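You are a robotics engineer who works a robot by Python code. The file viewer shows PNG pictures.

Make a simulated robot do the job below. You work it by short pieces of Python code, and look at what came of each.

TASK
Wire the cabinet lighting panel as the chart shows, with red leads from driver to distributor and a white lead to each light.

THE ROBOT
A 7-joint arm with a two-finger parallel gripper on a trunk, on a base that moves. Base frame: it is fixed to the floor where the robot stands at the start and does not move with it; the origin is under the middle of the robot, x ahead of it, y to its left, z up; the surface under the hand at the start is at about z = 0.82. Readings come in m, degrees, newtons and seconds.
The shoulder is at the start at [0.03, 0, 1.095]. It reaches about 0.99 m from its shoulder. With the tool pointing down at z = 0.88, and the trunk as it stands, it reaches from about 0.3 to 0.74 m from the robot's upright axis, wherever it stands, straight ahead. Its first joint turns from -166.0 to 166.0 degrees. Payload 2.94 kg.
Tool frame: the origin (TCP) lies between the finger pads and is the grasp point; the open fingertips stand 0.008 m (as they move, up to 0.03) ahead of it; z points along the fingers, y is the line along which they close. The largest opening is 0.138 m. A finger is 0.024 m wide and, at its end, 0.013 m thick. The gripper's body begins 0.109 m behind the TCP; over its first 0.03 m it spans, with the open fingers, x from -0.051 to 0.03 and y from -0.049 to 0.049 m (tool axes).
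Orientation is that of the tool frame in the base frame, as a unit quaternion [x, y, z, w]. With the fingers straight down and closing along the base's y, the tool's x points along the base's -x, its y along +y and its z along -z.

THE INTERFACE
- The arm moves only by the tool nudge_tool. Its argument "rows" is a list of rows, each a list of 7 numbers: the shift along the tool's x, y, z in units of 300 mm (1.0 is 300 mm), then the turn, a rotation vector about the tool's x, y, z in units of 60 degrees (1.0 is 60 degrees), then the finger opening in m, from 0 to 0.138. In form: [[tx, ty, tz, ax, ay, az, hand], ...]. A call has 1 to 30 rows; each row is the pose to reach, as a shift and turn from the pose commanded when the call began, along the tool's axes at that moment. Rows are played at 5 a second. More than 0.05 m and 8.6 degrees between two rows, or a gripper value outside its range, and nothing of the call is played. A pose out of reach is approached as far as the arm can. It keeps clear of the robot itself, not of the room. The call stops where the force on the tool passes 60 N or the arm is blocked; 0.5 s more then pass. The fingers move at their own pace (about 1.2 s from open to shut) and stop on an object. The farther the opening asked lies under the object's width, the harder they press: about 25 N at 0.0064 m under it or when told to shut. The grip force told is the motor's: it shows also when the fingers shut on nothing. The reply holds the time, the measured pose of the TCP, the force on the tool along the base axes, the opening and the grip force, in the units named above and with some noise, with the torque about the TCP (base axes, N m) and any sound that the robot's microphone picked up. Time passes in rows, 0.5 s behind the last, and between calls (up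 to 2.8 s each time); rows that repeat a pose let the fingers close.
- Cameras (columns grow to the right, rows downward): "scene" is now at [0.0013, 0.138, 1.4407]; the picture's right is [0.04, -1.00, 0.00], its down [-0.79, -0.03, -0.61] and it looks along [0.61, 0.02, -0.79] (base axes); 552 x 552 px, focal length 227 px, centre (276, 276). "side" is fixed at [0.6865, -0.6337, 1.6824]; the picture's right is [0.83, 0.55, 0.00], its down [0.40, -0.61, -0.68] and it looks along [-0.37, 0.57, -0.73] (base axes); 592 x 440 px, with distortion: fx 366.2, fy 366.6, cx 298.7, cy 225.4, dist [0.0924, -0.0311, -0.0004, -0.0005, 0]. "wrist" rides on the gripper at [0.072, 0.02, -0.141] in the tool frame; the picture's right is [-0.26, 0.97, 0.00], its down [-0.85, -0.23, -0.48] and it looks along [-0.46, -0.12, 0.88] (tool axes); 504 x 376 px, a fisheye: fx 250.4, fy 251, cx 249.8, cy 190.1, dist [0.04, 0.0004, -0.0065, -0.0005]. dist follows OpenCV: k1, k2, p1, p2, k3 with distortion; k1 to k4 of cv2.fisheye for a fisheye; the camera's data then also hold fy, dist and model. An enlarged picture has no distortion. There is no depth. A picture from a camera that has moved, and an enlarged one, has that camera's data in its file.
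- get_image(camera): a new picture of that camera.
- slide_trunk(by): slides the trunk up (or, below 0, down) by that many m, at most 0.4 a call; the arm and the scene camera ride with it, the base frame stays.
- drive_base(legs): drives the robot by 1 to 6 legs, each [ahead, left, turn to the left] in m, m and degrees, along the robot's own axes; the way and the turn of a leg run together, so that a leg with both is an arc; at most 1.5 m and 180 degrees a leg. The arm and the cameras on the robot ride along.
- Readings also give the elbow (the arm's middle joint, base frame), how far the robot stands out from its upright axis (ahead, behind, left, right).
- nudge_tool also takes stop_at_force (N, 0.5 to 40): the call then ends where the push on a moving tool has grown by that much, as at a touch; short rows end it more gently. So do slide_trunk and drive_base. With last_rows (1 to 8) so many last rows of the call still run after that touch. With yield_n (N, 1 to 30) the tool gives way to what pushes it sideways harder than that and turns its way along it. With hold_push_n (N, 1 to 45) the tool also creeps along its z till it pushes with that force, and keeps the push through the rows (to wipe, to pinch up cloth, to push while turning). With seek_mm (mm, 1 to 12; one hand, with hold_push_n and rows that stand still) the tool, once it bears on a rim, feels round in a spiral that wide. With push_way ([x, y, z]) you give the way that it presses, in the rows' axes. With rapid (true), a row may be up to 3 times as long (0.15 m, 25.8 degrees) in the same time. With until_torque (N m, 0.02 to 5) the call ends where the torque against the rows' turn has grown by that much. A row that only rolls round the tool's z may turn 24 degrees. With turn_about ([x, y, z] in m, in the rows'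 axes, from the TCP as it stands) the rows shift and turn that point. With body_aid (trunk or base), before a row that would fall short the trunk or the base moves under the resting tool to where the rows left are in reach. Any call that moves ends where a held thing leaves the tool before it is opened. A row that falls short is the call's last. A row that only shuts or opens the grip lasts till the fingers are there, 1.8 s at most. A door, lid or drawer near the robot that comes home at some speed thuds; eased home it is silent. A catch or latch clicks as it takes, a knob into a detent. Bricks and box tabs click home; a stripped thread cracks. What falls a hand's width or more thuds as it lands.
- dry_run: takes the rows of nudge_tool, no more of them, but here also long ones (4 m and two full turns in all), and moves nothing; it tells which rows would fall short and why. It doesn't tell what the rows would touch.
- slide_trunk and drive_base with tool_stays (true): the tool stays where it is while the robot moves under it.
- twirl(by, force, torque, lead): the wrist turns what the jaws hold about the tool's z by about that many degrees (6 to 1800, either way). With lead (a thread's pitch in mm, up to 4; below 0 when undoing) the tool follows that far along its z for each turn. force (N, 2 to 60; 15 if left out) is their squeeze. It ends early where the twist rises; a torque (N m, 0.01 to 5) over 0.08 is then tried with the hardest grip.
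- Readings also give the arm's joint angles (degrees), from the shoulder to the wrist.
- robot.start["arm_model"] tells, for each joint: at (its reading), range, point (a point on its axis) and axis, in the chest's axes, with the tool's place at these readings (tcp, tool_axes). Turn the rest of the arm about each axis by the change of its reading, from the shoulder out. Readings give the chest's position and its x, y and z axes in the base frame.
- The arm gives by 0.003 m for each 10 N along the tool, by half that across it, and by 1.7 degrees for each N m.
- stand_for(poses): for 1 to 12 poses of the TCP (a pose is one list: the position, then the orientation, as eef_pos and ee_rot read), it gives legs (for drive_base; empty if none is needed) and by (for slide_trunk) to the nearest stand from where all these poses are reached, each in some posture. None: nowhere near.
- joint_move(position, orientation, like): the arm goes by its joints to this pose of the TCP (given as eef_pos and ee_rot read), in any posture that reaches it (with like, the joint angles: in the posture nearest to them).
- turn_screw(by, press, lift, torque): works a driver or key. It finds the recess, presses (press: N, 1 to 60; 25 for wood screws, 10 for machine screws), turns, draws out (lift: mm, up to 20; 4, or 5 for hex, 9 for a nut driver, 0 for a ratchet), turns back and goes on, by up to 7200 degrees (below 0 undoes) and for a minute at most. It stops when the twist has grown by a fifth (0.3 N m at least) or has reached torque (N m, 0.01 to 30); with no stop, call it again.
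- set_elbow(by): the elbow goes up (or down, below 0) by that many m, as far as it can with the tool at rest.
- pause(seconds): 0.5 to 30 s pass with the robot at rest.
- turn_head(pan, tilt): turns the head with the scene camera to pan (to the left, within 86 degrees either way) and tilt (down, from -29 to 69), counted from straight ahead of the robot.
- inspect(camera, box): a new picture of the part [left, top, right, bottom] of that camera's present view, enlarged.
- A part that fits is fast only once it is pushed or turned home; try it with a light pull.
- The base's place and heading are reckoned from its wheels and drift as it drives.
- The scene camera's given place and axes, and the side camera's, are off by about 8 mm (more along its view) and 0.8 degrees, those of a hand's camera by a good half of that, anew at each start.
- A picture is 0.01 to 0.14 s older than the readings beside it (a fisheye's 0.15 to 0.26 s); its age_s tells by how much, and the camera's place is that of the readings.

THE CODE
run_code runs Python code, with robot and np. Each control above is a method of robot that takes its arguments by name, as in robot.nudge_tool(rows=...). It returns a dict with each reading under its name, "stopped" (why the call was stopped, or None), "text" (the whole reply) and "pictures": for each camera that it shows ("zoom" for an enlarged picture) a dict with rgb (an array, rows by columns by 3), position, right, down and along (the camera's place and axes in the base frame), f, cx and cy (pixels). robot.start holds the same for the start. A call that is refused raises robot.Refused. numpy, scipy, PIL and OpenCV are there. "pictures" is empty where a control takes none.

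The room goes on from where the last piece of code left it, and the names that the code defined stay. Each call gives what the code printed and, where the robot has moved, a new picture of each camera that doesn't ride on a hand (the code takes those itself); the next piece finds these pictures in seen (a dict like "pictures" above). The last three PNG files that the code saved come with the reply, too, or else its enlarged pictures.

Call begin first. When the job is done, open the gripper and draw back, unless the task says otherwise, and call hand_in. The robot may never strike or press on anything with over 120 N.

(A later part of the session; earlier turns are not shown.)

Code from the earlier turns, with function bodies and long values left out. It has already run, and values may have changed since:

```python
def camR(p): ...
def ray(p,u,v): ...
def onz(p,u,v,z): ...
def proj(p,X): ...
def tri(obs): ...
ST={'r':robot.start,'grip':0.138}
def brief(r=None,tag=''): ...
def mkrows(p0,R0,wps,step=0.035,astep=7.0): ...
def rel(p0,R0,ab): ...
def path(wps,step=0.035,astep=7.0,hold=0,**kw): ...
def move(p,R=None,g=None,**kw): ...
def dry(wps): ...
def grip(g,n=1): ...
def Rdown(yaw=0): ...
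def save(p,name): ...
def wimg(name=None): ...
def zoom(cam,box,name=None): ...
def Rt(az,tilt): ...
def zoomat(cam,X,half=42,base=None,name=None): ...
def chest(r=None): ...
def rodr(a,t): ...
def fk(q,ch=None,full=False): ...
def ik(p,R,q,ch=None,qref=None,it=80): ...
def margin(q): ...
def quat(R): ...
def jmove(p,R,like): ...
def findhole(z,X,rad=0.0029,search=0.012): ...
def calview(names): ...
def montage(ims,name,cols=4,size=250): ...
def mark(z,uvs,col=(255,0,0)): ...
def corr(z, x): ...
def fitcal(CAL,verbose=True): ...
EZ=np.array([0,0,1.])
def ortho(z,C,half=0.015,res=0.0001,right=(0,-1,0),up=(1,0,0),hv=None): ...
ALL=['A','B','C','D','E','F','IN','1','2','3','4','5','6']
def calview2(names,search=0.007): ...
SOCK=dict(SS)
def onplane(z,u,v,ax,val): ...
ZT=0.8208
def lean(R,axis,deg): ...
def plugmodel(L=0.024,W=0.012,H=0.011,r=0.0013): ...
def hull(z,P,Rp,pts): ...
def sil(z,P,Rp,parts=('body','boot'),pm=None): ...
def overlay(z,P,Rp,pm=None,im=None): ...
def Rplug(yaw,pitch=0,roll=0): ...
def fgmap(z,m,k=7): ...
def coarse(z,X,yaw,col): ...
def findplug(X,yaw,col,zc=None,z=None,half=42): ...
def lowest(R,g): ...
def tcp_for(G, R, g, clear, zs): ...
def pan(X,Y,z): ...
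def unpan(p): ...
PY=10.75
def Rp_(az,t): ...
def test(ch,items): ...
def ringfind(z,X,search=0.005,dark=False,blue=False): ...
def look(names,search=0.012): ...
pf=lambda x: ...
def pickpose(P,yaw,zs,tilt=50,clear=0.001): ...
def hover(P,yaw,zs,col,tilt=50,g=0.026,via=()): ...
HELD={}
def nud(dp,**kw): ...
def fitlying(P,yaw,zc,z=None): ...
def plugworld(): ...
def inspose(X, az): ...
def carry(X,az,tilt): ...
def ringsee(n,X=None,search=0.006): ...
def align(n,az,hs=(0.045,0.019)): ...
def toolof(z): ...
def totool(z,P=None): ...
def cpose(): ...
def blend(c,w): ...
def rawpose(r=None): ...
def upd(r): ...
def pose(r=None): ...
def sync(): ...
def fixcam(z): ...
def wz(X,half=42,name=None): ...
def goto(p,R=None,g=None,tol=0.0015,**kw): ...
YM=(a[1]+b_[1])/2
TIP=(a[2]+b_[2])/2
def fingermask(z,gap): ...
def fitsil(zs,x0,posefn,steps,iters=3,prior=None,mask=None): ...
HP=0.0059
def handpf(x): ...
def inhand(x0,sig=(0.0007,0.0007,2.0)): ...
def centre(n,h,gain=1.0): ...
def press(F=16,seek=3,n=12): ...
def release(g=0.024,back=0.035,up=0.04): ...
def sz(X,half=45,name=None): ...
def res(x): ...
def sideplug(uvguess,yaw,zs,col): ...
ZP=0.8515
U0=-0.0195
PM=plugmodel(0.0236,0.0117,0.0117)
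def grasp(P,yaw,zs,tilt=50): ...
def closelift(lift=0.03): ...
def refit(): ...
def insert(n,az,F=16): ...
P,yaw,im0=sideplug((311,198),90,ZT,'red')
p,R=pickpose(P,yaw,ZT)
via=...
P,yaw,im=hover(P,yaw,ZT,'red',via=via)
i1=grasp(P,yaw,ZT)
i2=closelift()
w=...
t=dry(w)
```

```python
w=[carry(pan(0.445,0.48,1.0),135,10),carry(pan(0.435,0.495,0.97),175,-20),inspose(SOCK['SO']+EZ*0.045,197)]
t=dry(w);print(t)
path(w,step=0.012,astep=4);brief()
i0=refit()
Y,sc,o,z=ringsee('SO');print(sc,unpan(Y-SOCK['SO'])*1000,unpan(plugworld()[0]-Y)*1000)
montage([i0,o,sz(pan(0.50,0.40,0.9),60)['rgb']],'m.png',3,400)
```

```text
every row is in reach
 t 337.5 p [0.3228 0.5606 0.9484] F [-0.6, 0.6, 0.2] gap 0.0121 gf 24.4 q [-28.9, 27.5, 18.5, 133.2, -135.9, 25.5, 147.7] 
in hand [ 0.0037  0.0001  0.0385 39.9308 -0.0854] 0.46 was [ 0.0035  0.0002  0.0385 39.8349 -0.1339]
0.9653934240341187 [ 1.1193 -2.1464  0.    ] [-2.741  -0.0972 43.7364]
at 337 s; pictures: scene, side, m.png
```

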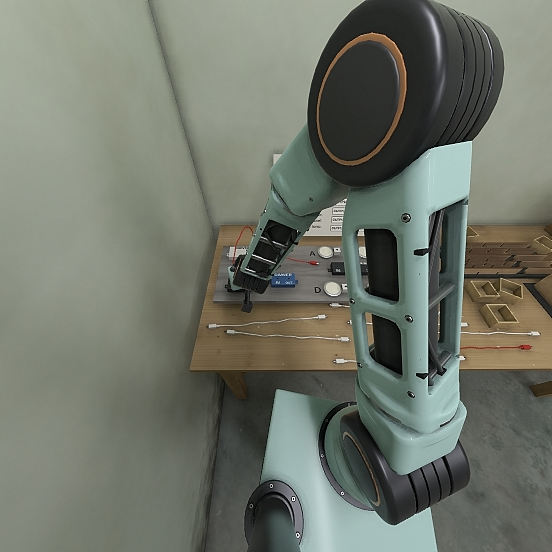

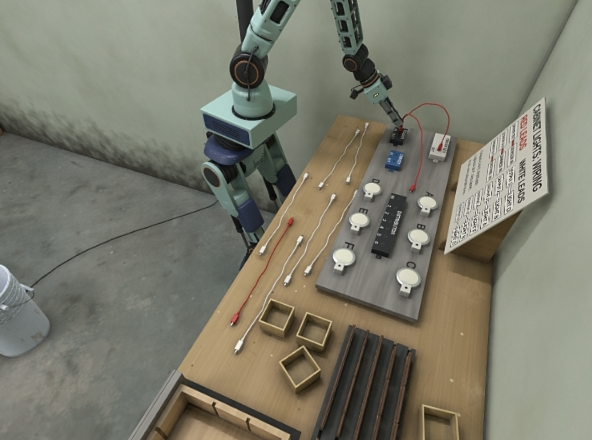

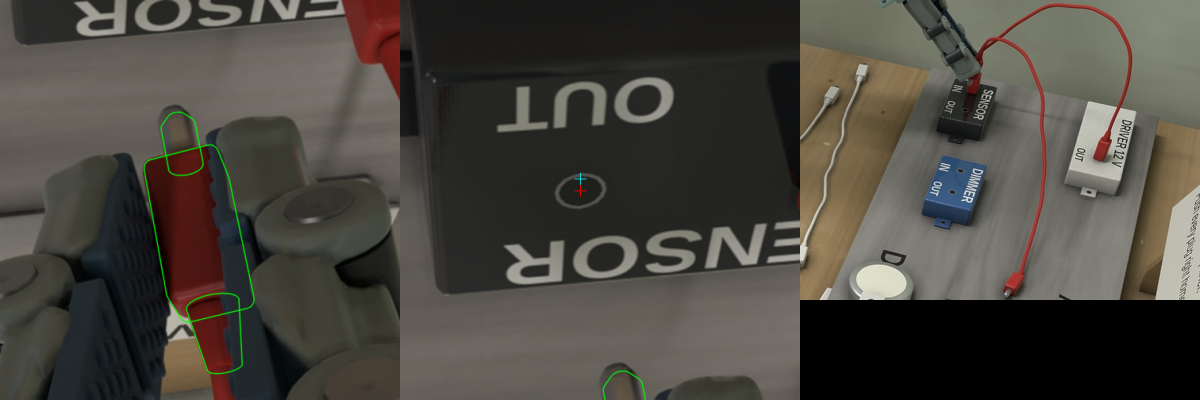

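```python
def insert(n,az,F=16):
    Y,sc,o,z=ringsee(n); Ys=[SOCK[n]]
    if sc>0.7: Ys.append(Y)
    r=goto(*inspose(np.mean(Ys,0)+EZ*0.019,az),step=0.006,astep=3,stop_at_force=6,tol=0.003)
    if r['stopped']: raise RuntimeError('touched early')
    for k in range(2):
        Y,sc,o,z=ringsee(n); P,Rw=plugworld()
        print(' ring',round(sc,2),'plug-ring (panel mm)',(unpan(P-Y)*1000).round(1),'axis',unpan(Rw[:,0]).round(3))
        if sc<0.6: save(o,'m.png'); raise RuntimeError('ring not seen')
        Ys.append(Y); v=Y-z['position'];v[2]=0;v/=np.linalg.norm(v)
        Ym=Y+v*((np.mean(Ys,0)-Y)@v); e=Ym-P
        if k==0: r=nud(e+EZ*0.0155,step=0.003,hold=2,stop_at_force=6)
        elif np.linalg.norm(e[:2])>0.0008: r=nud([*(e[:2]*0.7),0],step=0.003,hold=2,stop_at_force=6)
        if r['stopped']: raise RuntimeError('touched early')
    r=nud([0,0,e[2]-0.001],step=0.001,stop_at_force=4); sync(); t=r['text']
    print(' first bearing',(unpan(plugworld()[0]-Ym)*1000).round(1),[l for l in r['text'].split('\n') if 'heard' in l])
    o2=wz(Y+EZ*0.004,half=34)['rgb']
    if plugworld()[0][2]-Ym[2]>0.0125: save(o2,'m.png'); raise RuntimeError('bears too high')
    r=press(F); sync()
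    print([l for l in r['text'].split('\n') if any(k in l for k in('heard','went','stopped','mean force:'))])
    print(' end',(unpan(plugworld()[0]-Ym)*1000).round(1)); 
    o3=wz(Y+EZ*0.004,half=34)['rgb']
    return 'snap' in r['text']+t,[o,o2,o3]
ok,ims=insert('SO',197)
if ok:
    release(0.020); ims.append(wz(SOCK['SO']+EZ*0.01,60)['rgb'])
montage(ims,'m.png',4,300);brief()
sz(pan(0.50,0.38,0.9),60,name='z1.png')
```

```text
ring 0.96 plug-ring (panel mm) [ 1.   2.  20.2] axis [ 0.007  0.002 -1.   ]
 ring 0.96 plug-ring (panel mm) [-0.9 -0.1 16.2] axis [ 0.006  0.003 -1.   ]
STOPPED stopped in row 11: the force on the tool changed by as much as was asked; the commanded pose now lies on the row's line, as far along as the tool got
 first bearing [-0.8 -0.9  8.3] []
['mean force: [-1.06, 0.9, 7.14]', 'the tool went since the first touch: [-0.0013, -0.001, -0.0064]', 'heard: snap', 'stopped in row 12: it sank and bears again, or is held from two sides; the commanded pose is now the measured one']
 end [-0.9  0.3  0.7]
 t 349.4 p [0.3035 0.5488 0.9667] F [0.0, -0.2, -0.4] gap 0.02 gf 0.0 q [-18.0, 25.0, 31.5, 139.5, -136.8, 32.9, 146.4]
at 349 s; pictures: scene, side, m.png, z1.png
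```

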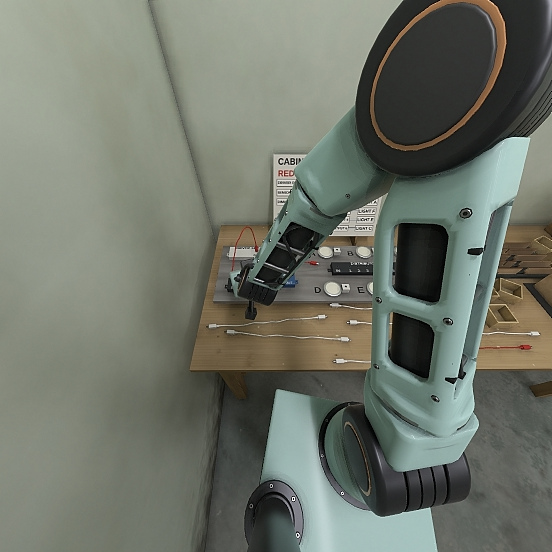

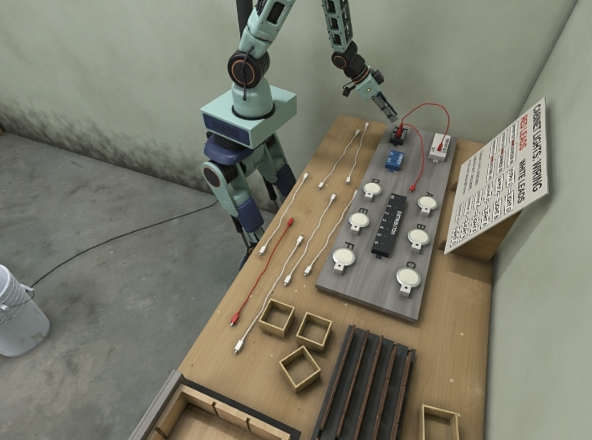

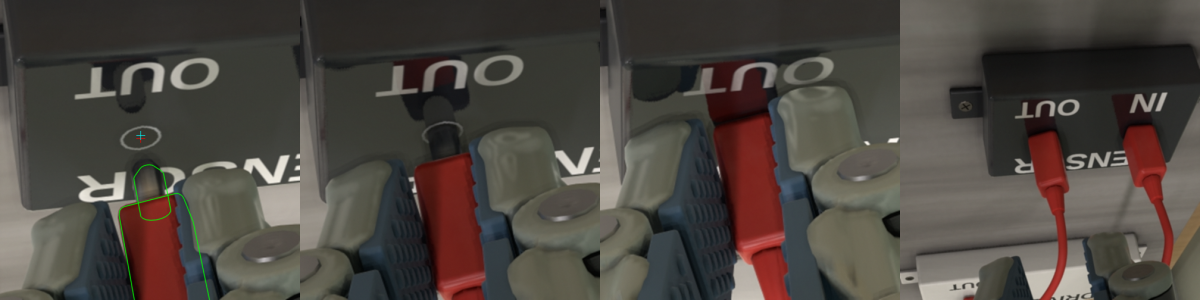

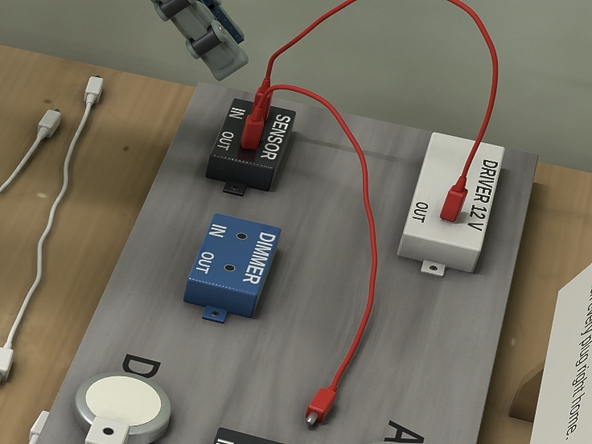

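```python
def settilt(t):
    global U0,TILT
    TILT=t; U0=-(0.024*np.cos(np.radians(t))+0.0037)
settilt(46)
P,yaw,im0=sideplug((413,189),260,ZP,'red')
p,R=pickpose(P,yaw,ZP,TILT)
via=[(pan(0.40,0.46,1.06),Rp_(197,-25),0.026),(pan(0.48,0.33,1.05),Rp_(225,15),0.026),(p+[0,0,0.09],R,0.026)]
print(dry([v[:2] for v in via]+[(p,R)]))
P,yaw,im=hover(P,yaw,ZP,'red',TILT,via=via);montage([im0,im],'m.png',2,400)
```

```text
side: plug [0.5489 0.2334 0.8574] -101.8 0.78
every row is in reach
plug [0.5515 0.2318 0.8574] -101.3 0.88
 t 354.6 p [0.4977 0.3786 0.9142] F [-0.1, -0.3, 0.7] gap 0.0259 gf 0.0 q [-22.5, 71.3, 19.2, 51.5, -53.8, 93.7, -40.8]
at 355 s; pictures: scene, side, m.png
```

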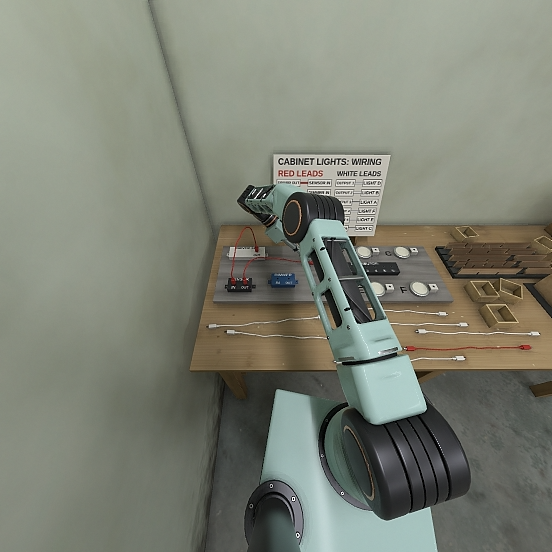

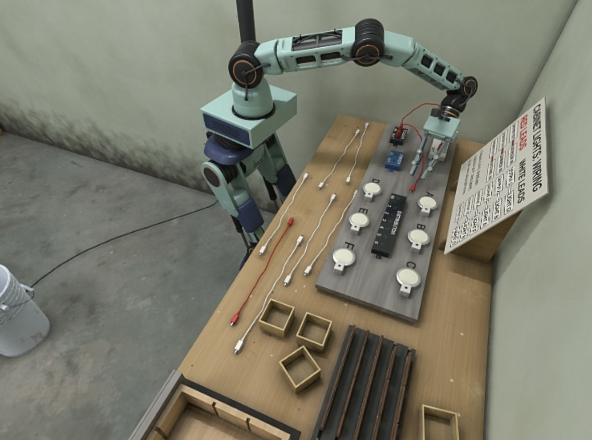

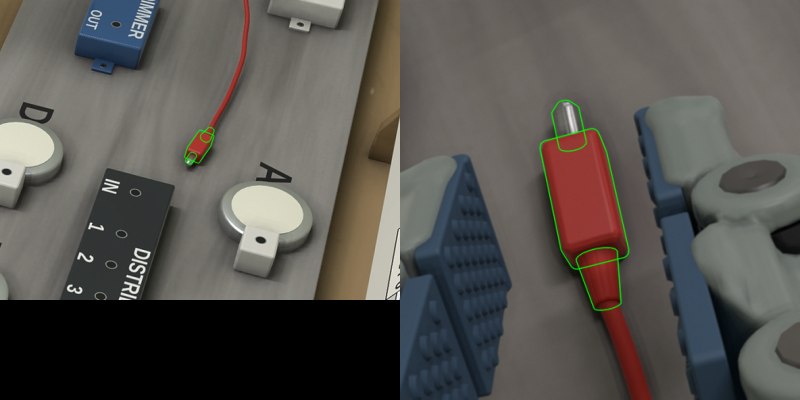

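```python
def arrive(w,n,view=None,half=60):
    t=dry(w);print(t)
    if 'every' not in t: raise RuntimeError('reach')
    r=path(w,step=0.012,astep=4);brief()
    i0=refit()
    Y,sc,o,z=ringsee(n);print('ring',round(sc,2),unpan(Y-SOCK[n])*1000,unpan(plugworld()[0]-Y)*1000)
    montage([i0,o,sz(SOCK[n]+EZ*0.03 if view is None else view,half)['rgb']],'m.png',3,400)
i1=grasp(P,yaw,ZP,TILT);i2=closelift()
w=[carry(pan(0.54,0.25,0.95),258,35),carry(pan(0.50,0.29,0.97),250,0),inspose(pan(0.47,0.35,0.95),240),inspose(SOCK['DI']+EZ*0.045,240)]
arrive(w,'DI')
```

```text
STOPPED stopped in row 9: the force on the tool changed by as much as was asked; the commanded pose now lies on the row's line, as far along as the tool got
touch at 0.8512 expected 0.8515
before closing: in tool [0.0064 0.0011 0.039 ] u0 -0.0211 lat 0.001 dir [0.6946 0.0091 0.7193] 0.9
closed: gap 0.0122 force 25.4 F [-0.4, 0.4, -0.5]
in hand [ 0.0059  0.0003  0.0389 44.1251 -0.0712] 0.5 was [ 0.0064 -0.0001  0.039  43.9982  0.    ] gap 0.0122 24.5
finger corner behind front face by 4.0 mm
every row is in reach
 t 370.4 p [0.3756 0.4431 0.9485] F [0.0, -0.3, 0.4] gap 0.0122 gf 24.6 q [44.7, 52.2, 59.6, 125.6, -7.1, 6.8, -67.5] 
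in hand [ 0.0056  0.0004  0.0388 44.2129  0.0043] 0.46 was [ 0.0059  0.0003  0.0389 44.1251 -0.0712]
ring 0.96 [ 0.7114 -0.5422  0.    ] [-0.5367  1.614  45.3728]
at 370 s; pictures: scene, side, m.png
```

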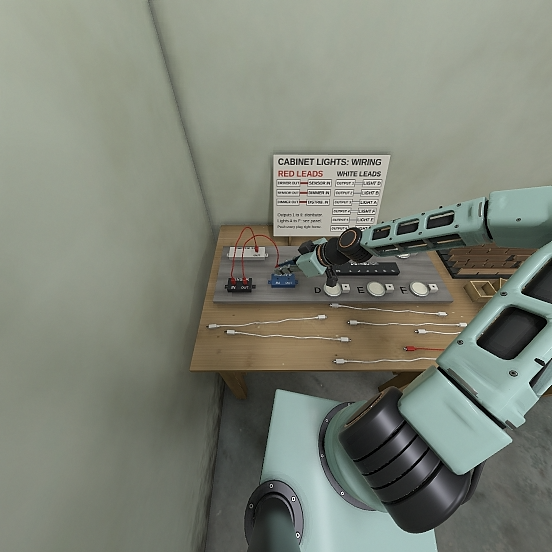

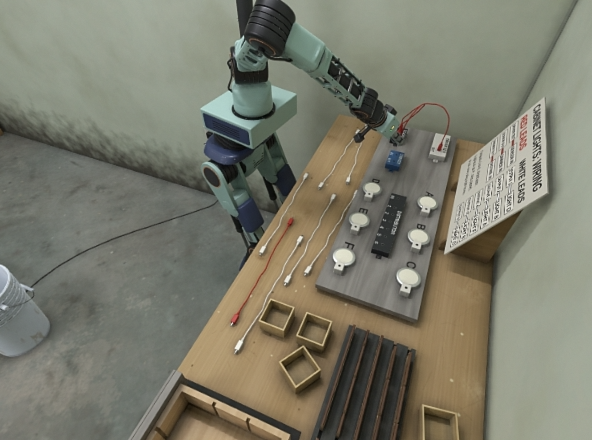

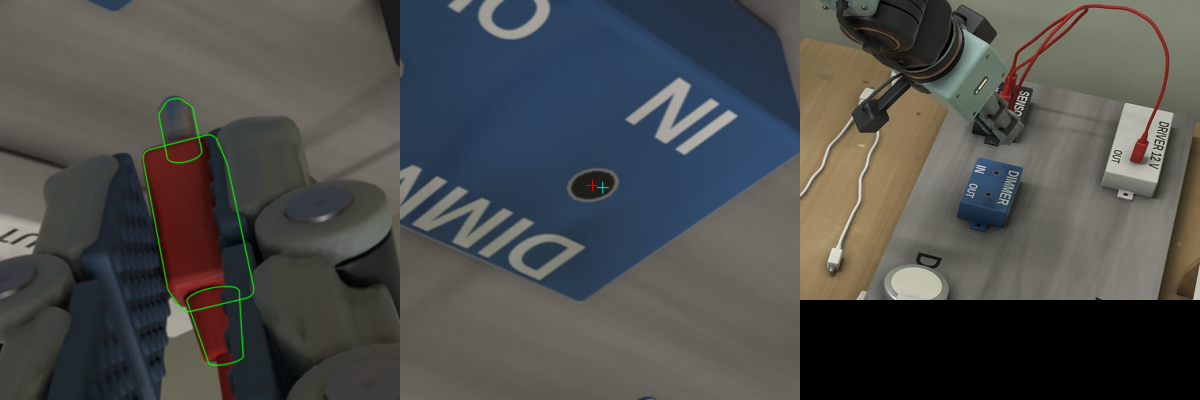

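```python
def finish(n,az,g=0.022,**kw):
    ok,ims=insert(n,az)
    if ok:
        release(g,**kw); ims.append(wz(SOCK[n]+EZ*0.01,60)['rgb'])
    else: print('NO SNAP')
    montage(ims,'m.png',4,300);brief(); return ok
finish('DI',240)
```

```text
ring 0.95 plug-ring (panel mm) [-0.2  1.7 19.5] axis [-0.004  0.    -1.   ]
 ring 0.96 plug-ring (panel mm) [-0.2 -1.9 16.1] axis [-0.006 -0.001 -1.   ]
STOPPED stopped in row 9: the force on the tool changed by as much as was asked; the commanded pose now lies on the row's line, as far along as the tool got
 first bearing [-0.4  0.5  8.8] []
['mean force: [-0.53, -2.57, 7.48]', 'the tool went since the first touch: [-0.0006, -0.0022, -0.0082]', 'heard: snap', 'stopped in row 12: it sank and bears again, or is held from two sides; the commanded pose is now the measured one']
 end [0.1 0.4 0.7]
 t 383.3 p [0.3691 0.4162 0.9662] F [0.3, -0.2, 0.2] gap 0.0221 gf 0.0 q [54.7, 55.6, 65.1, 127.3, -10.4, 10.6, -69.9]
at 383 s; pictures: scene, side, m.png
```

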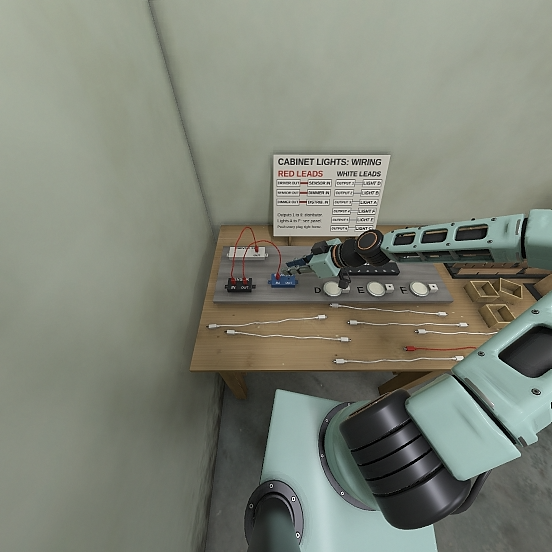

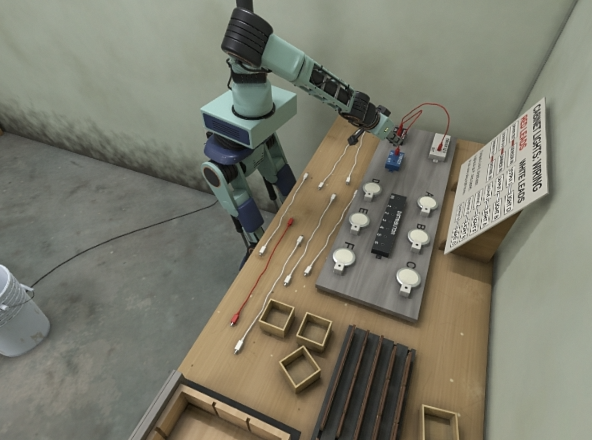

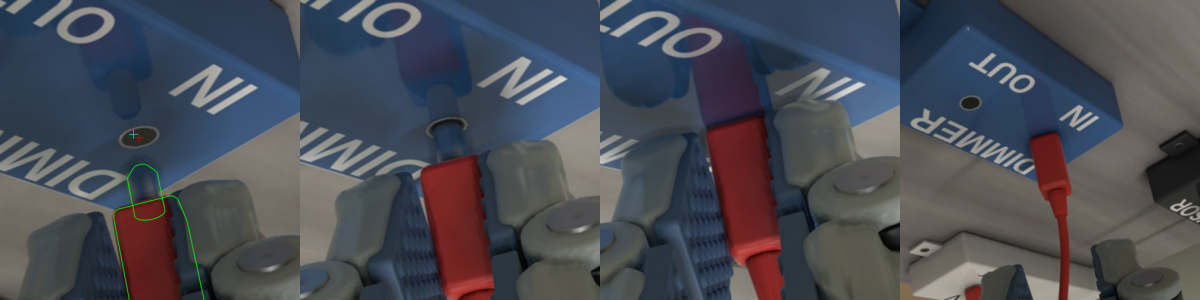

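```python
settilt(50)
P,yaw,im0=sideplug((290,222),90,ZT,'red')
p,R=pickpose(P,yaw,ZT,TILT)
via=[(pan(0.42,0.28,1.05),Rp_(225,-25),0.026),(pan(0.38,0.15,1.05),Rp_(170,5),0.026),(pan(0.29,0.02,1.02),Rp_(110,30),0.026),(p+[0,0,0.09],R,0.026)]
print(dry([v[:2] for v in via]+[(p,R)]))
P,yaw,im=hover(P,yaw,ZT,'red',TILT,via=via);montage([im0,im],'m.png',2,400)
```

```text
side: plug [ 0.2248 -0.0146  0.8267] 91.1 0.88
every row is in reach
plug [ 0.2266 -0.0172  0.8267] 90.8 0.88
 t 390.6 p [ 0.2339 -0.0204  0.8812] F [0.5, 0.3, -0.3] gap 0.0259 gf 0.0 q [61.6, 61.8, 13.3, 81.2, 9.5, 83.2, 23.2]
at 391 s; pictures: scene, side, m.png
```

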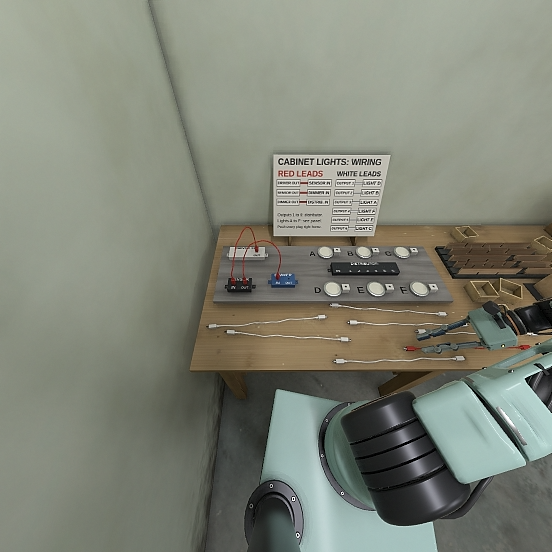

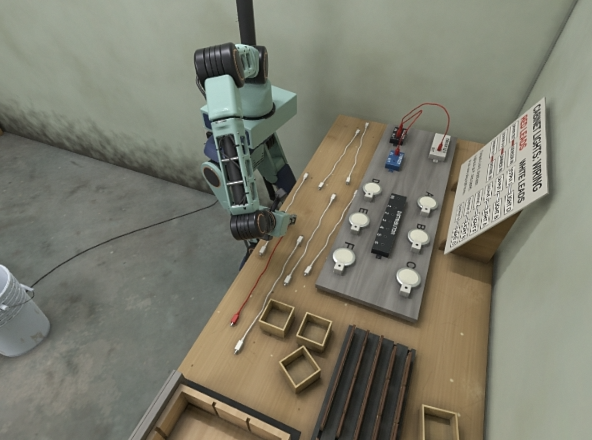

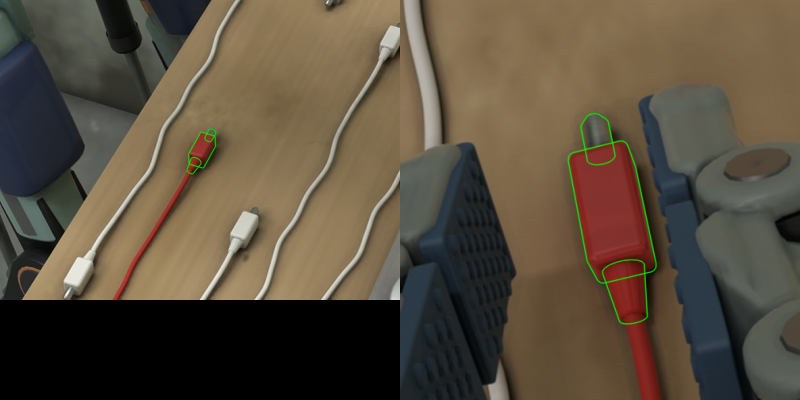

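```python
grip(0.021,2)
i1=grasp(P,yaw,ZT,TILT);i2=closelift()
w=[carry(pan(0.235,0.02,0.95),90,50),carry(pan(0.25,0.22,0.97),90,50),carry(pan(0.30,0.27,0.98),85,40),carry(pan(0.40,0.23,0.99),85,10)]
t=dry(w);print(t)
if 'every' in t: path(w,step=0.012,astep=4);brief()
montage([i1,i2,sz(pan(0.33,0.08,0.85),80)['rgb']],'m.png',3,400)
```

```text
STOPPED stopped in row 7: the force on the tool changed by as much as was asked; the commanded pose now lies on the row's line, as far along as the tool got
touch at 0.8217 expected 0.8208
before closing: in tool [0.0045 0.0007 0.0392] u0 -0.0196 lat 0.0007 dir [0.6438 0.0028 0.7652] 0.9
closed: gap 0.0119 force 24.9 F [0.4, 1.2, 0.3]
in hand [ 0.0042  0.0001  0.0391 40.0538 -0.1597] 0.48 was [ 0.0045 -0.0001  0.0392 40.0752  0.    ] gap 0.0119 25.0
finger corner behind front face by 3.9 mm
every row is in reach
 t 409.0 p [0.3515 0.288  1.0276] F [-0.3, -0.4, 0.0] gap 0.0119 gf 25.1 q [17.7, 18.9, 22.0, 113.4, 3.6, 49.7, 85.3]
at 409 s; pictures: scene, side, m.png
```

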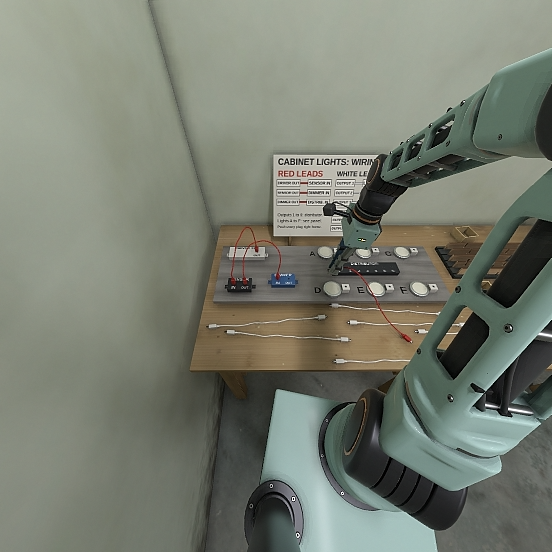

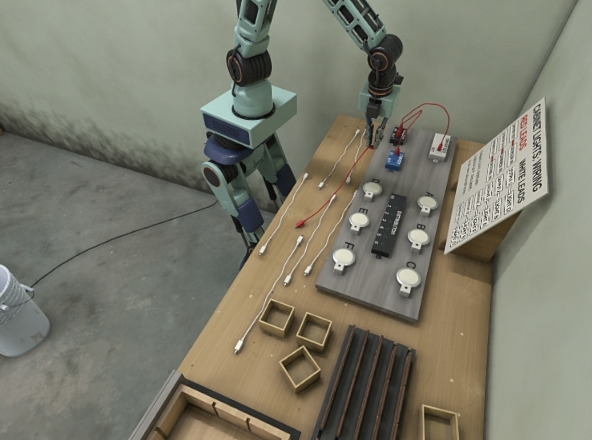

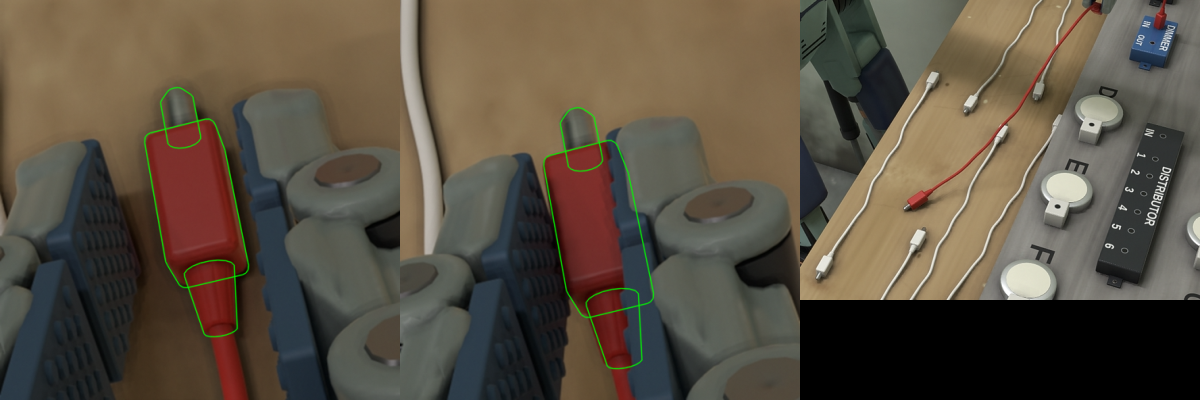

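```python
w=[carry(pan(0.46,0.18,0.96),95,-15),inspose(SOCK['IN']+EZ*0.045,103)]
arrive(w,'IN',view=pan(0.38,0.08,0.85),half=70)
```

```text
every row is in reach
 t 412.7 p [0.4713 0.2791 0.9499] F [0.1, -0.3, -0.5] gap 0.0119 gf 24.8 q [-22.5, 42.2, 1.2, 99.4, -54.6, 53.3, 129.7] 
in hand [ 0.0042  0.0001  0.0392 40.1392  0.0922] 0.49 was [ 0.0042  0.0001  0.0391 40.0538 -0.1597]
ring 0.95 [ 1.6255 -3.7693  0.    ] [-1.4144  6.2343 45.0571]
at 413 s; pictures: scene, side, m.png
```

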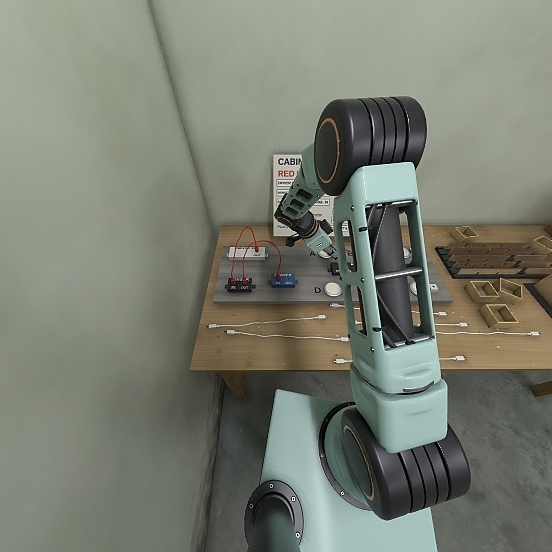

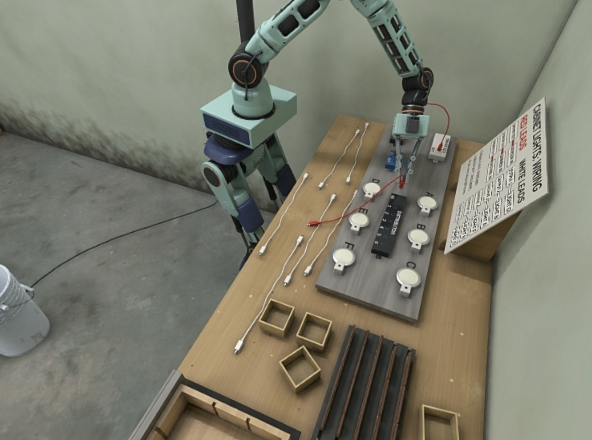

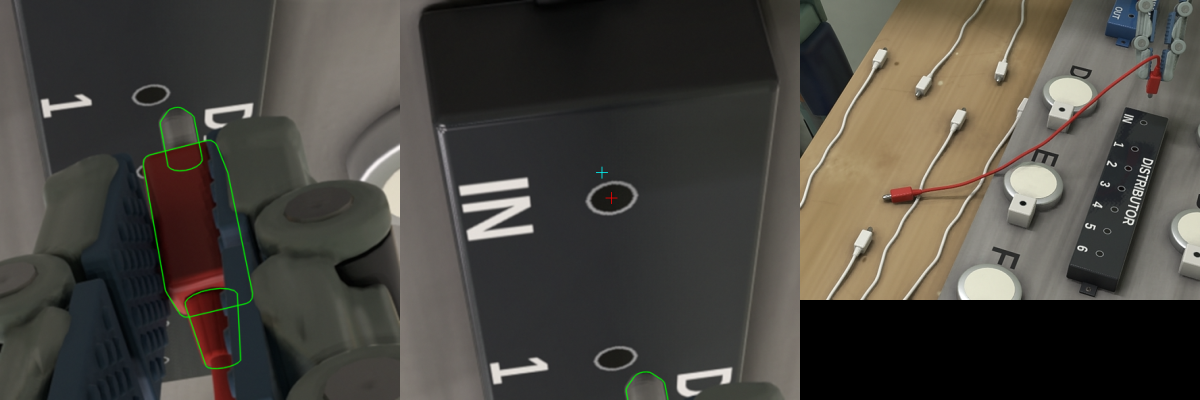

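```python
for n in ALL: SOCK[n]=SOCK[n]+np.array([0.0012,-0.003,0])
finish('IN',103)
sz(pan(0.36,0.06,0.85),50,name='z1.png')
```

```text
ring 0.95 plug-ring (panel mm) [ 0.1 -0.7 19.3] axis [-0.003  0.004 -1.   ]
 ring 0.93 plug-ring (panel mm) [-0.5 -0.1 14.5] axis [-0.002  0.005 -1.   ]
STOPPED stopped in row 11: the force on the tool changed by as much as was asked; the commanded pose now lies on the row's line, as far along as the tool got
 first bearing [0.4 0.8 7.1] []
['mean force: [-0.45, 1.31, 7.67]', 'the tool went since the first touch: [-0.0001, 0.0011, -0.0065]', 'heard: snap', 'stopped in row 12: it sank and bears again, or is held from two sides; the commanded pose is now the measured one']
 end [0.4 0.8 1.5]
 t 425.3 p [0.4644 0.2971 0.9691] F [-0.2, -0.5, 0.0] gap 0.0221 gf 0.0 q [-25.7, 41.5, 1.0, 97.7, -53.0, 58.2, 129.5]
at 425 s; pictures: scene, side, m.png, z1.png
```

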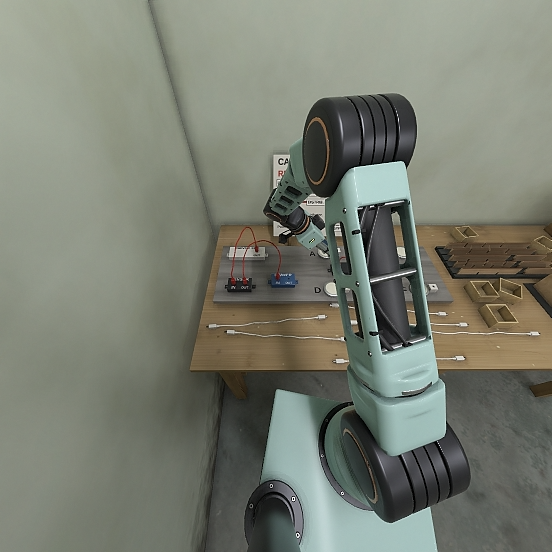

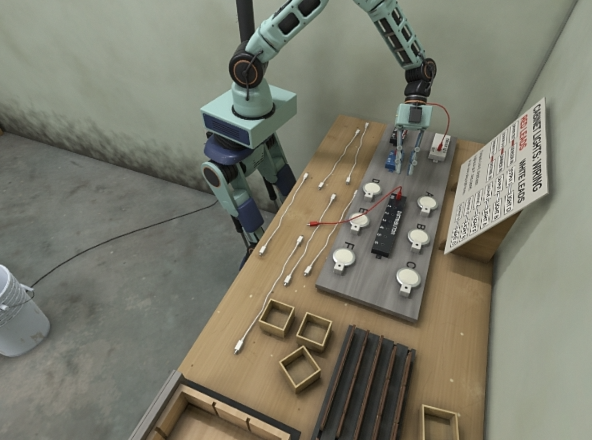

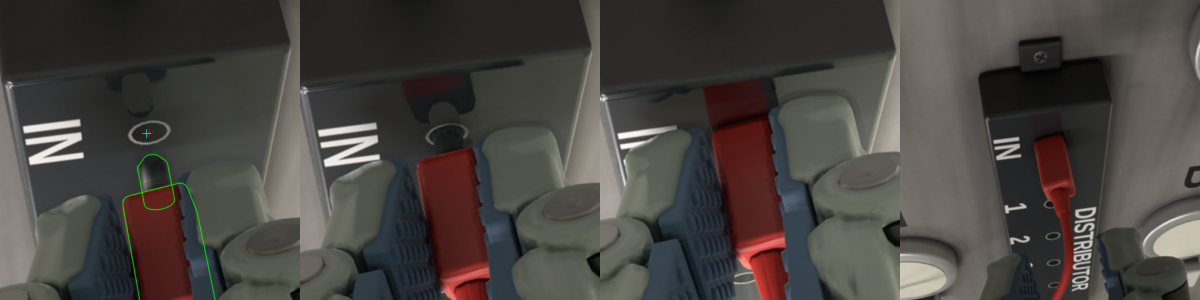

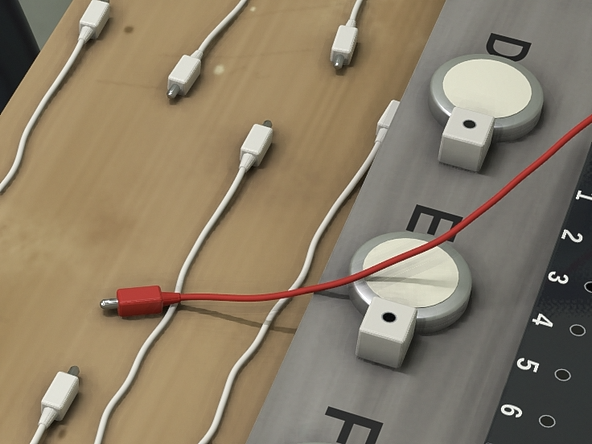

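```python
P,yaw,im0=sideplug((314,224),205,ZT,'red')
p,R=pickpose(P,yaw,ZT,TILT)
via=[(pan(0.48,0.19,1.03),Rp_(115,-20),0.022),(pan(0.38,0.08,1.02),Rp_(170,15),0.022),(p+[0,0,0.10],R,0.022)]
print(dry([v[:2] for v in via]+[(p,R)]))
zs_=sz(P,20)
P,yaw,im=hover(P,yaw,ZT,'red',TILT,g=0.022,via=via)
def fit6(zs,P,yaw,zsurf):
    def pf(x):
        Rr=Rplug(x[2],x[3],x[4]); low=(PM['body']@Rr.T)[:,2].min(); low=min(low,(PM['pin']@Rr.T)[:,2].min())
        return np.array([x[0],x[1],zsurf-low]),Rr,PM
    x,s=fitsil(zs,[P[0],P[1],yaw,0,0],pf,[0.001,0.001,3,5,8]); print('fit6',unpan(pf(x)[0]),round(x[2]-PY,1),'pitch',round(x[3],1),'roll',round(x[4],1),round(s,2)); return x,pf(x)
zw=wz(P-Rplug(yaw)[:,0]*0.012)
x1,f1=fit6([zw],P,yaw,ZT);x2,f2=fit6([zs_],P,yaw,ZT)
montage([im,overlay(zw,*f1[:2]),overlay(zs_,*f2[:2])],'m.png',3,400)
```

```text
side: plug [ 0.2859 -0.0124  0.8267] -148.5 0.82
every row is in reach
plug [ 0.2885 -0.0135  0.8267] -150.2 0.9
 t 431.0 p [0.3197 0.0738 0.8815] F [-0.4, -0.3, 0.7] gap 0.0221 gf 0.0 q [16.0, 59.8, 20.1, 89.2, -47.9, 84.4, -13.5] 
fit6 [ 0.2887 -0.0133  0.8267] -150.1 pitch 2.1 roll 1.9 0.91
fit6 [ 0.2866 -0.014   0.829 ] -147.5 pitch -2.8 roll 19.8 0.91
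at 431 s; pictures: scene, side, m.png
```

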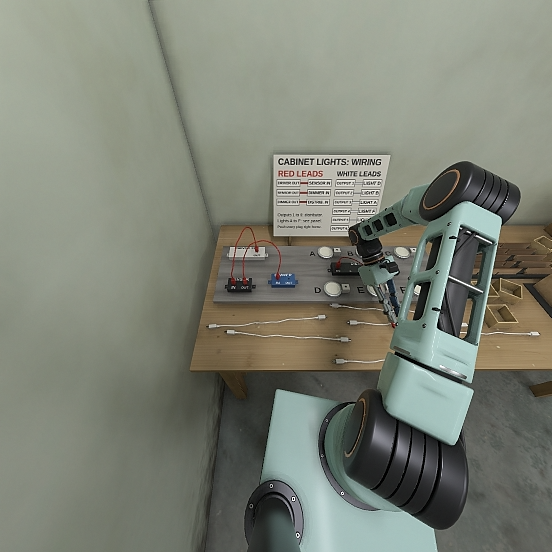

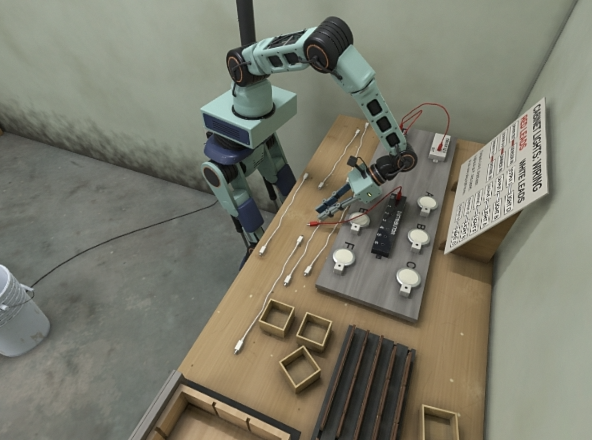

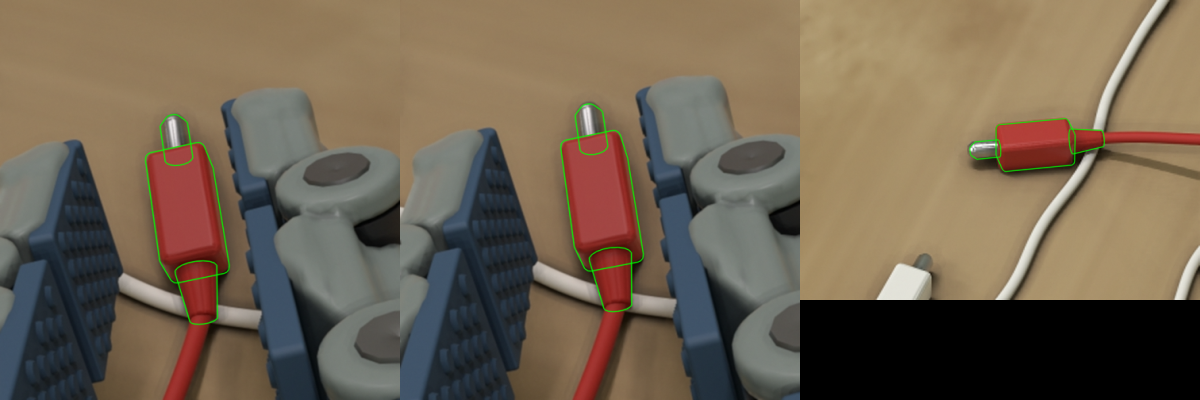

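```python
grip(0.019,2)
i1=grasp(P,yaw,ZT,TILT);i2=closelift(0.035);brief()
montage([i1,i2,sz(plugworld()[0],30)['rgb']],'m.png',3,400)
```

```text
STOPPED stopped in row 6: the force on the tool changed by as much as was asked; the commanded pose now lies on the row's line, as far along as the tool got
touch at 0.8253 expected 0.8208
Traceback (most recent call last):
  File "code65", line 3, in <module>
    i1=grasp(P,yaw,ZT,TILT);i2=closelift(0.035);brief()
  File "code47", line 11, in grasp
    if not hit or abs(zs2-zs)>0.004: raise RuntimeError('odd touch')
                                     ^^^^^^^^^^^^^^^^^^^^^^^^^^^^^^^
RuntimeError: odd touch
at 436 s; pictures: scene, side
```

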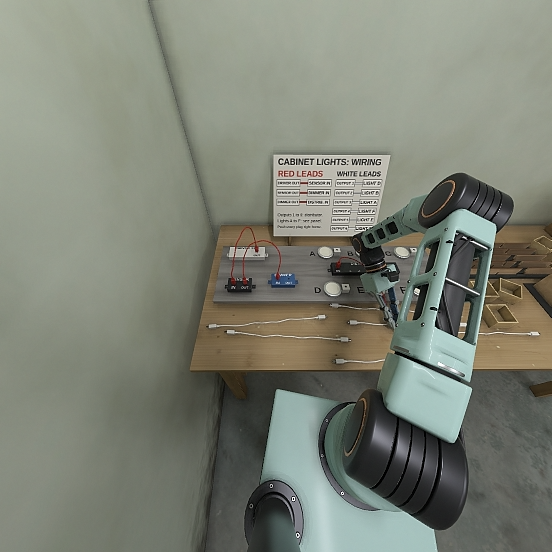

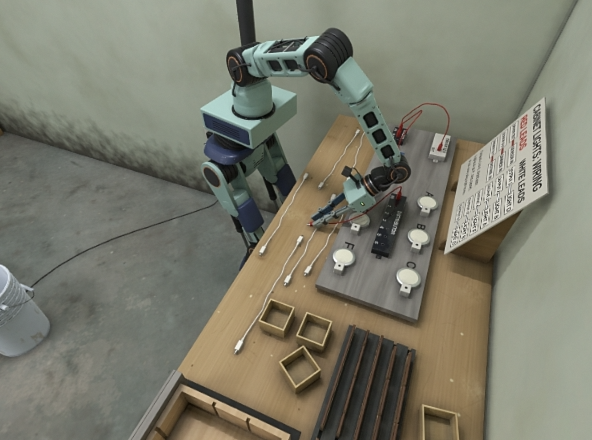

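```python
def settle(P,yaw):
    for k in range(3):
        z=wz(P-Rplug(yaw)[:,0]*0.010); pp,RR=pose()
        zc=pp[2]+lowest(RR,ST['grip'])-0.0007+HP
        P,yaw,s,im=fitlying(P,yaw,zc,z); Pt=RR.T@(P-pp); d=Rplug(yaw)[:,0]; dt=RR.T@d
        u0=(pp+RR@np.array([-0.012,YM,TIP])-P)@d; lat=(RR.T@(P-d*0.016-pp))[1]-YM
        print('before closing: in tool',Pt,'u0',round(u0,4),'lat',round(lat,4),'dir',dt,round(s,2))
        if (abs(u0-U0)<0.0011 and abs(lat)<0.002) or k==2: break
        nud(d*(U0-u0)+RR[:,1]*lat,hold=2,step=0.002)
    HELD.update(x0=np.array([Pt[0],YM,Pt[2],np.degrees(np.arctan2(dt[0],dt[2])),0]))
    return im
d=Rplug(yaw)[:,0]
nud([0,0,0.003],hold=1);nud(d*0.010,step=0.003,hold=1)
r=nud([0,0,-0.012],step=0.0012,stop_at_force=3.5);sync();zs2=pose()[0][2]+lowest(pose()[1],ST['grip']);print(zs2)
if abs(zs2-ZT)<0.0025:
    nud([0,0,0.0012],hold=1); nud(-d*0.010,step=0.0015,hold=2,stop_at_force=4)
    i1=settle(P,yaw)
    montage([i1,sz(P,20)['rgb']],'m.png',2,400)
```

```text
STOPPED stopped in row 9: the force on the tool changed by as much as was asked; the commanded pose now lies on the row's line, as far along as the tool got
0.8212976441474494
before closing: in tool [ 0.0057 -0.0015  0.0404] u0 -0.0213 lat -0.0015 dir [0.646  0.006  0.7633] 0.88
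before closing: in tool [0.0051 0.0006 0.0396] u0 -0.0204 lat 0.0006 dir [0.6463 0.0065 0.763 ] 0.89
before closing: in tool [0.0042 0.0006 0.0385] u0 -0.019 lat 0.0006 dir [0.6473 0.0073 0.7622] 0.89
at 445 s; pictures: scene, side, m.png
```

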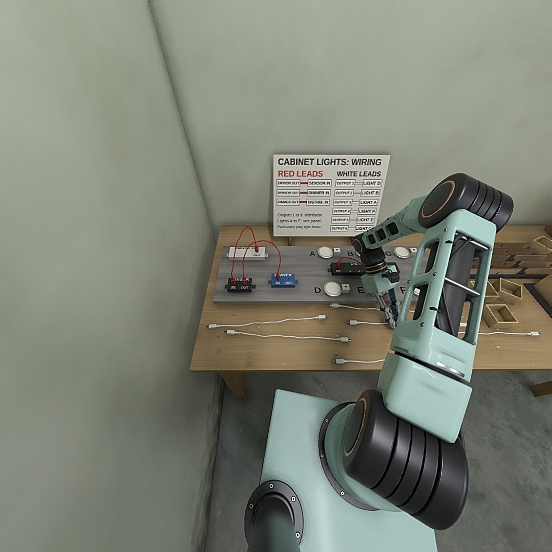

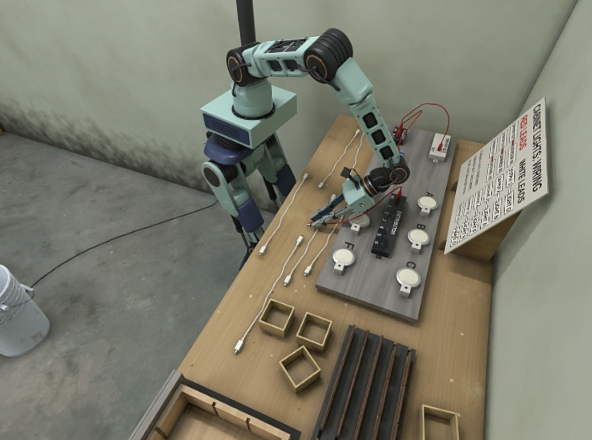

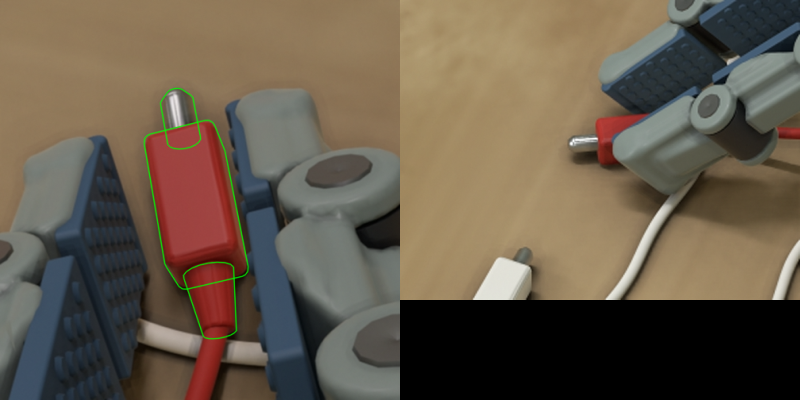

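```python
i2=closelift(0.025)
w=[carry(pan(0.32,0.04,0.92),208,45),carry(pan(0.36,0.16,0.97),203,10),carry(pan(0.41,0.28,0.96),197,-25),inspose(SOCK['DO']+EZ*0.045,195)]
arrive(w,'DO',view=pan(0.46,0.25,0.9))
```

```text
closed: gap 0.0125 force 25.1 F [-0.7, -0.6, 0.2]
in hand [ 0.004   0.0002  0.0385 40.3569  0.2879] 0.47 was [ 0.0042 -0.0001  0.0385 40.3383  0.    ] gap 0.0125 24.8
finger corner behind front face by 3.3 mm
every row is in reach
 t 455.9 p [0.3698 0.4143 0.9494] F [-0.1, 0.6, -0.4] gap 0.012 gf 24.2 q [-13.4, 23.5, 7.7, 141.0, -1.9, -24.5, -4.6] 
in hand [ 0.0037  0.0004  0.0385 40.3566  0.7512] 0.44 was [ 0.004   0.0002  0.0385 40.3569  0.2879]
ring 0.94 [ 1.3618 -0.8693  0.    ] [-2.7602  0.3704 45.9651]
at 456 s; pictures: scene, side, m.png
```

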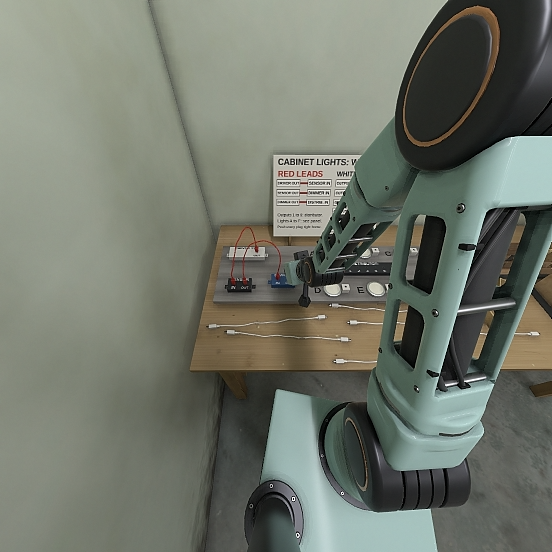

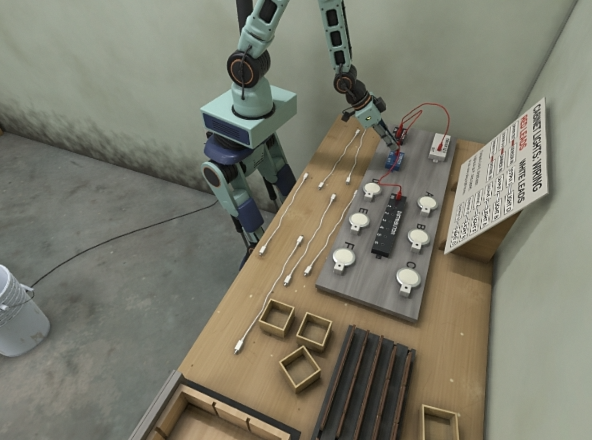

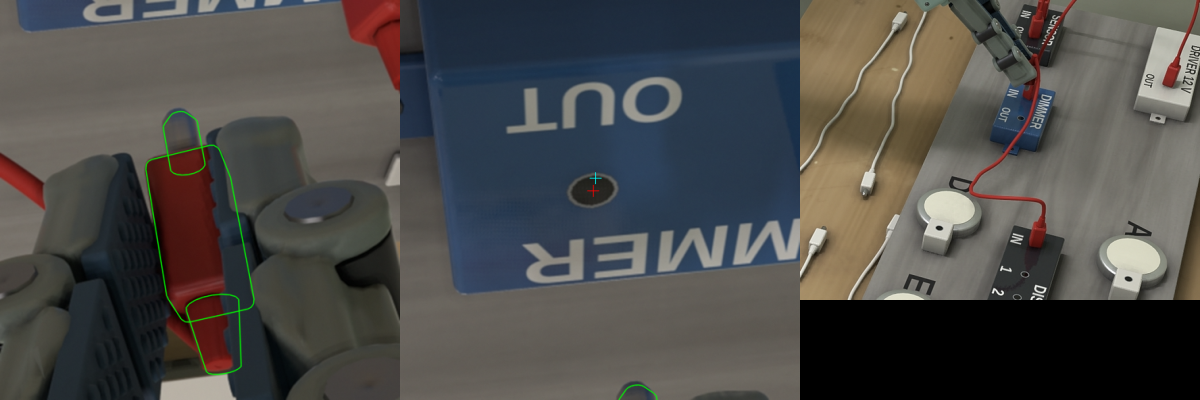

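```python
if finish('DO',195,g=0.020):
    path([(pan(0.40,0.30,1.06),Rp_(195,-20)),(pan(0.36,0.0,1.10),Rp_(195,5))]);brief()
    sz(pan(0.50,0.32,0.9),75,name='z1.png');zoom('scene',[200,200,400,380],'z2.png')
```

```text
ring 0.92 plug-ring (panel mm) [-0.5  1.  17.7] axis [-0.002 -0.003 -1.   ]
 ring 0.92 plug-ring (panel mm) [-0.5 -0.  15.6] axis [-0.003 -0.002 -1.   ]
STOPPED stopped in row 11: the force on the tool changed by as much as was asked; the commanded pose now lies on the row's line, as far along as the tool got
 first bearing [-0.   0.8  7.4] []
['mean force: [-2.55, -0.96, 8.05]', 'the tool went since the first touch: [-0.0017, -0.0008, -0.0077]', 'heard: snap', 'stopped in row 12: it sank and bears again, or is held from two sides; the commanded pose is now the measured one']
 end [-0.3  0.   1.4]
 t 468.1 p [0.3522 0.4064 0.9664] F [0.4, -0.6, -0.2] gap 0.0199 gf 0.1 q [-15.3, 19.3, 5.3, 146.8, -3.2, -29.4, -2.6] 
 t 471.7 p [0.3533 0.0659 1.1007] F [-0.2, 0.3, -1.0] gap 0.0199 gf 0.0 q [53.2, 22.7, 42.4, 98.8, -19.3, 69.3, -30.5]
at 472 s; pictures: scene, side, m.png, z1.png, z2.png
```

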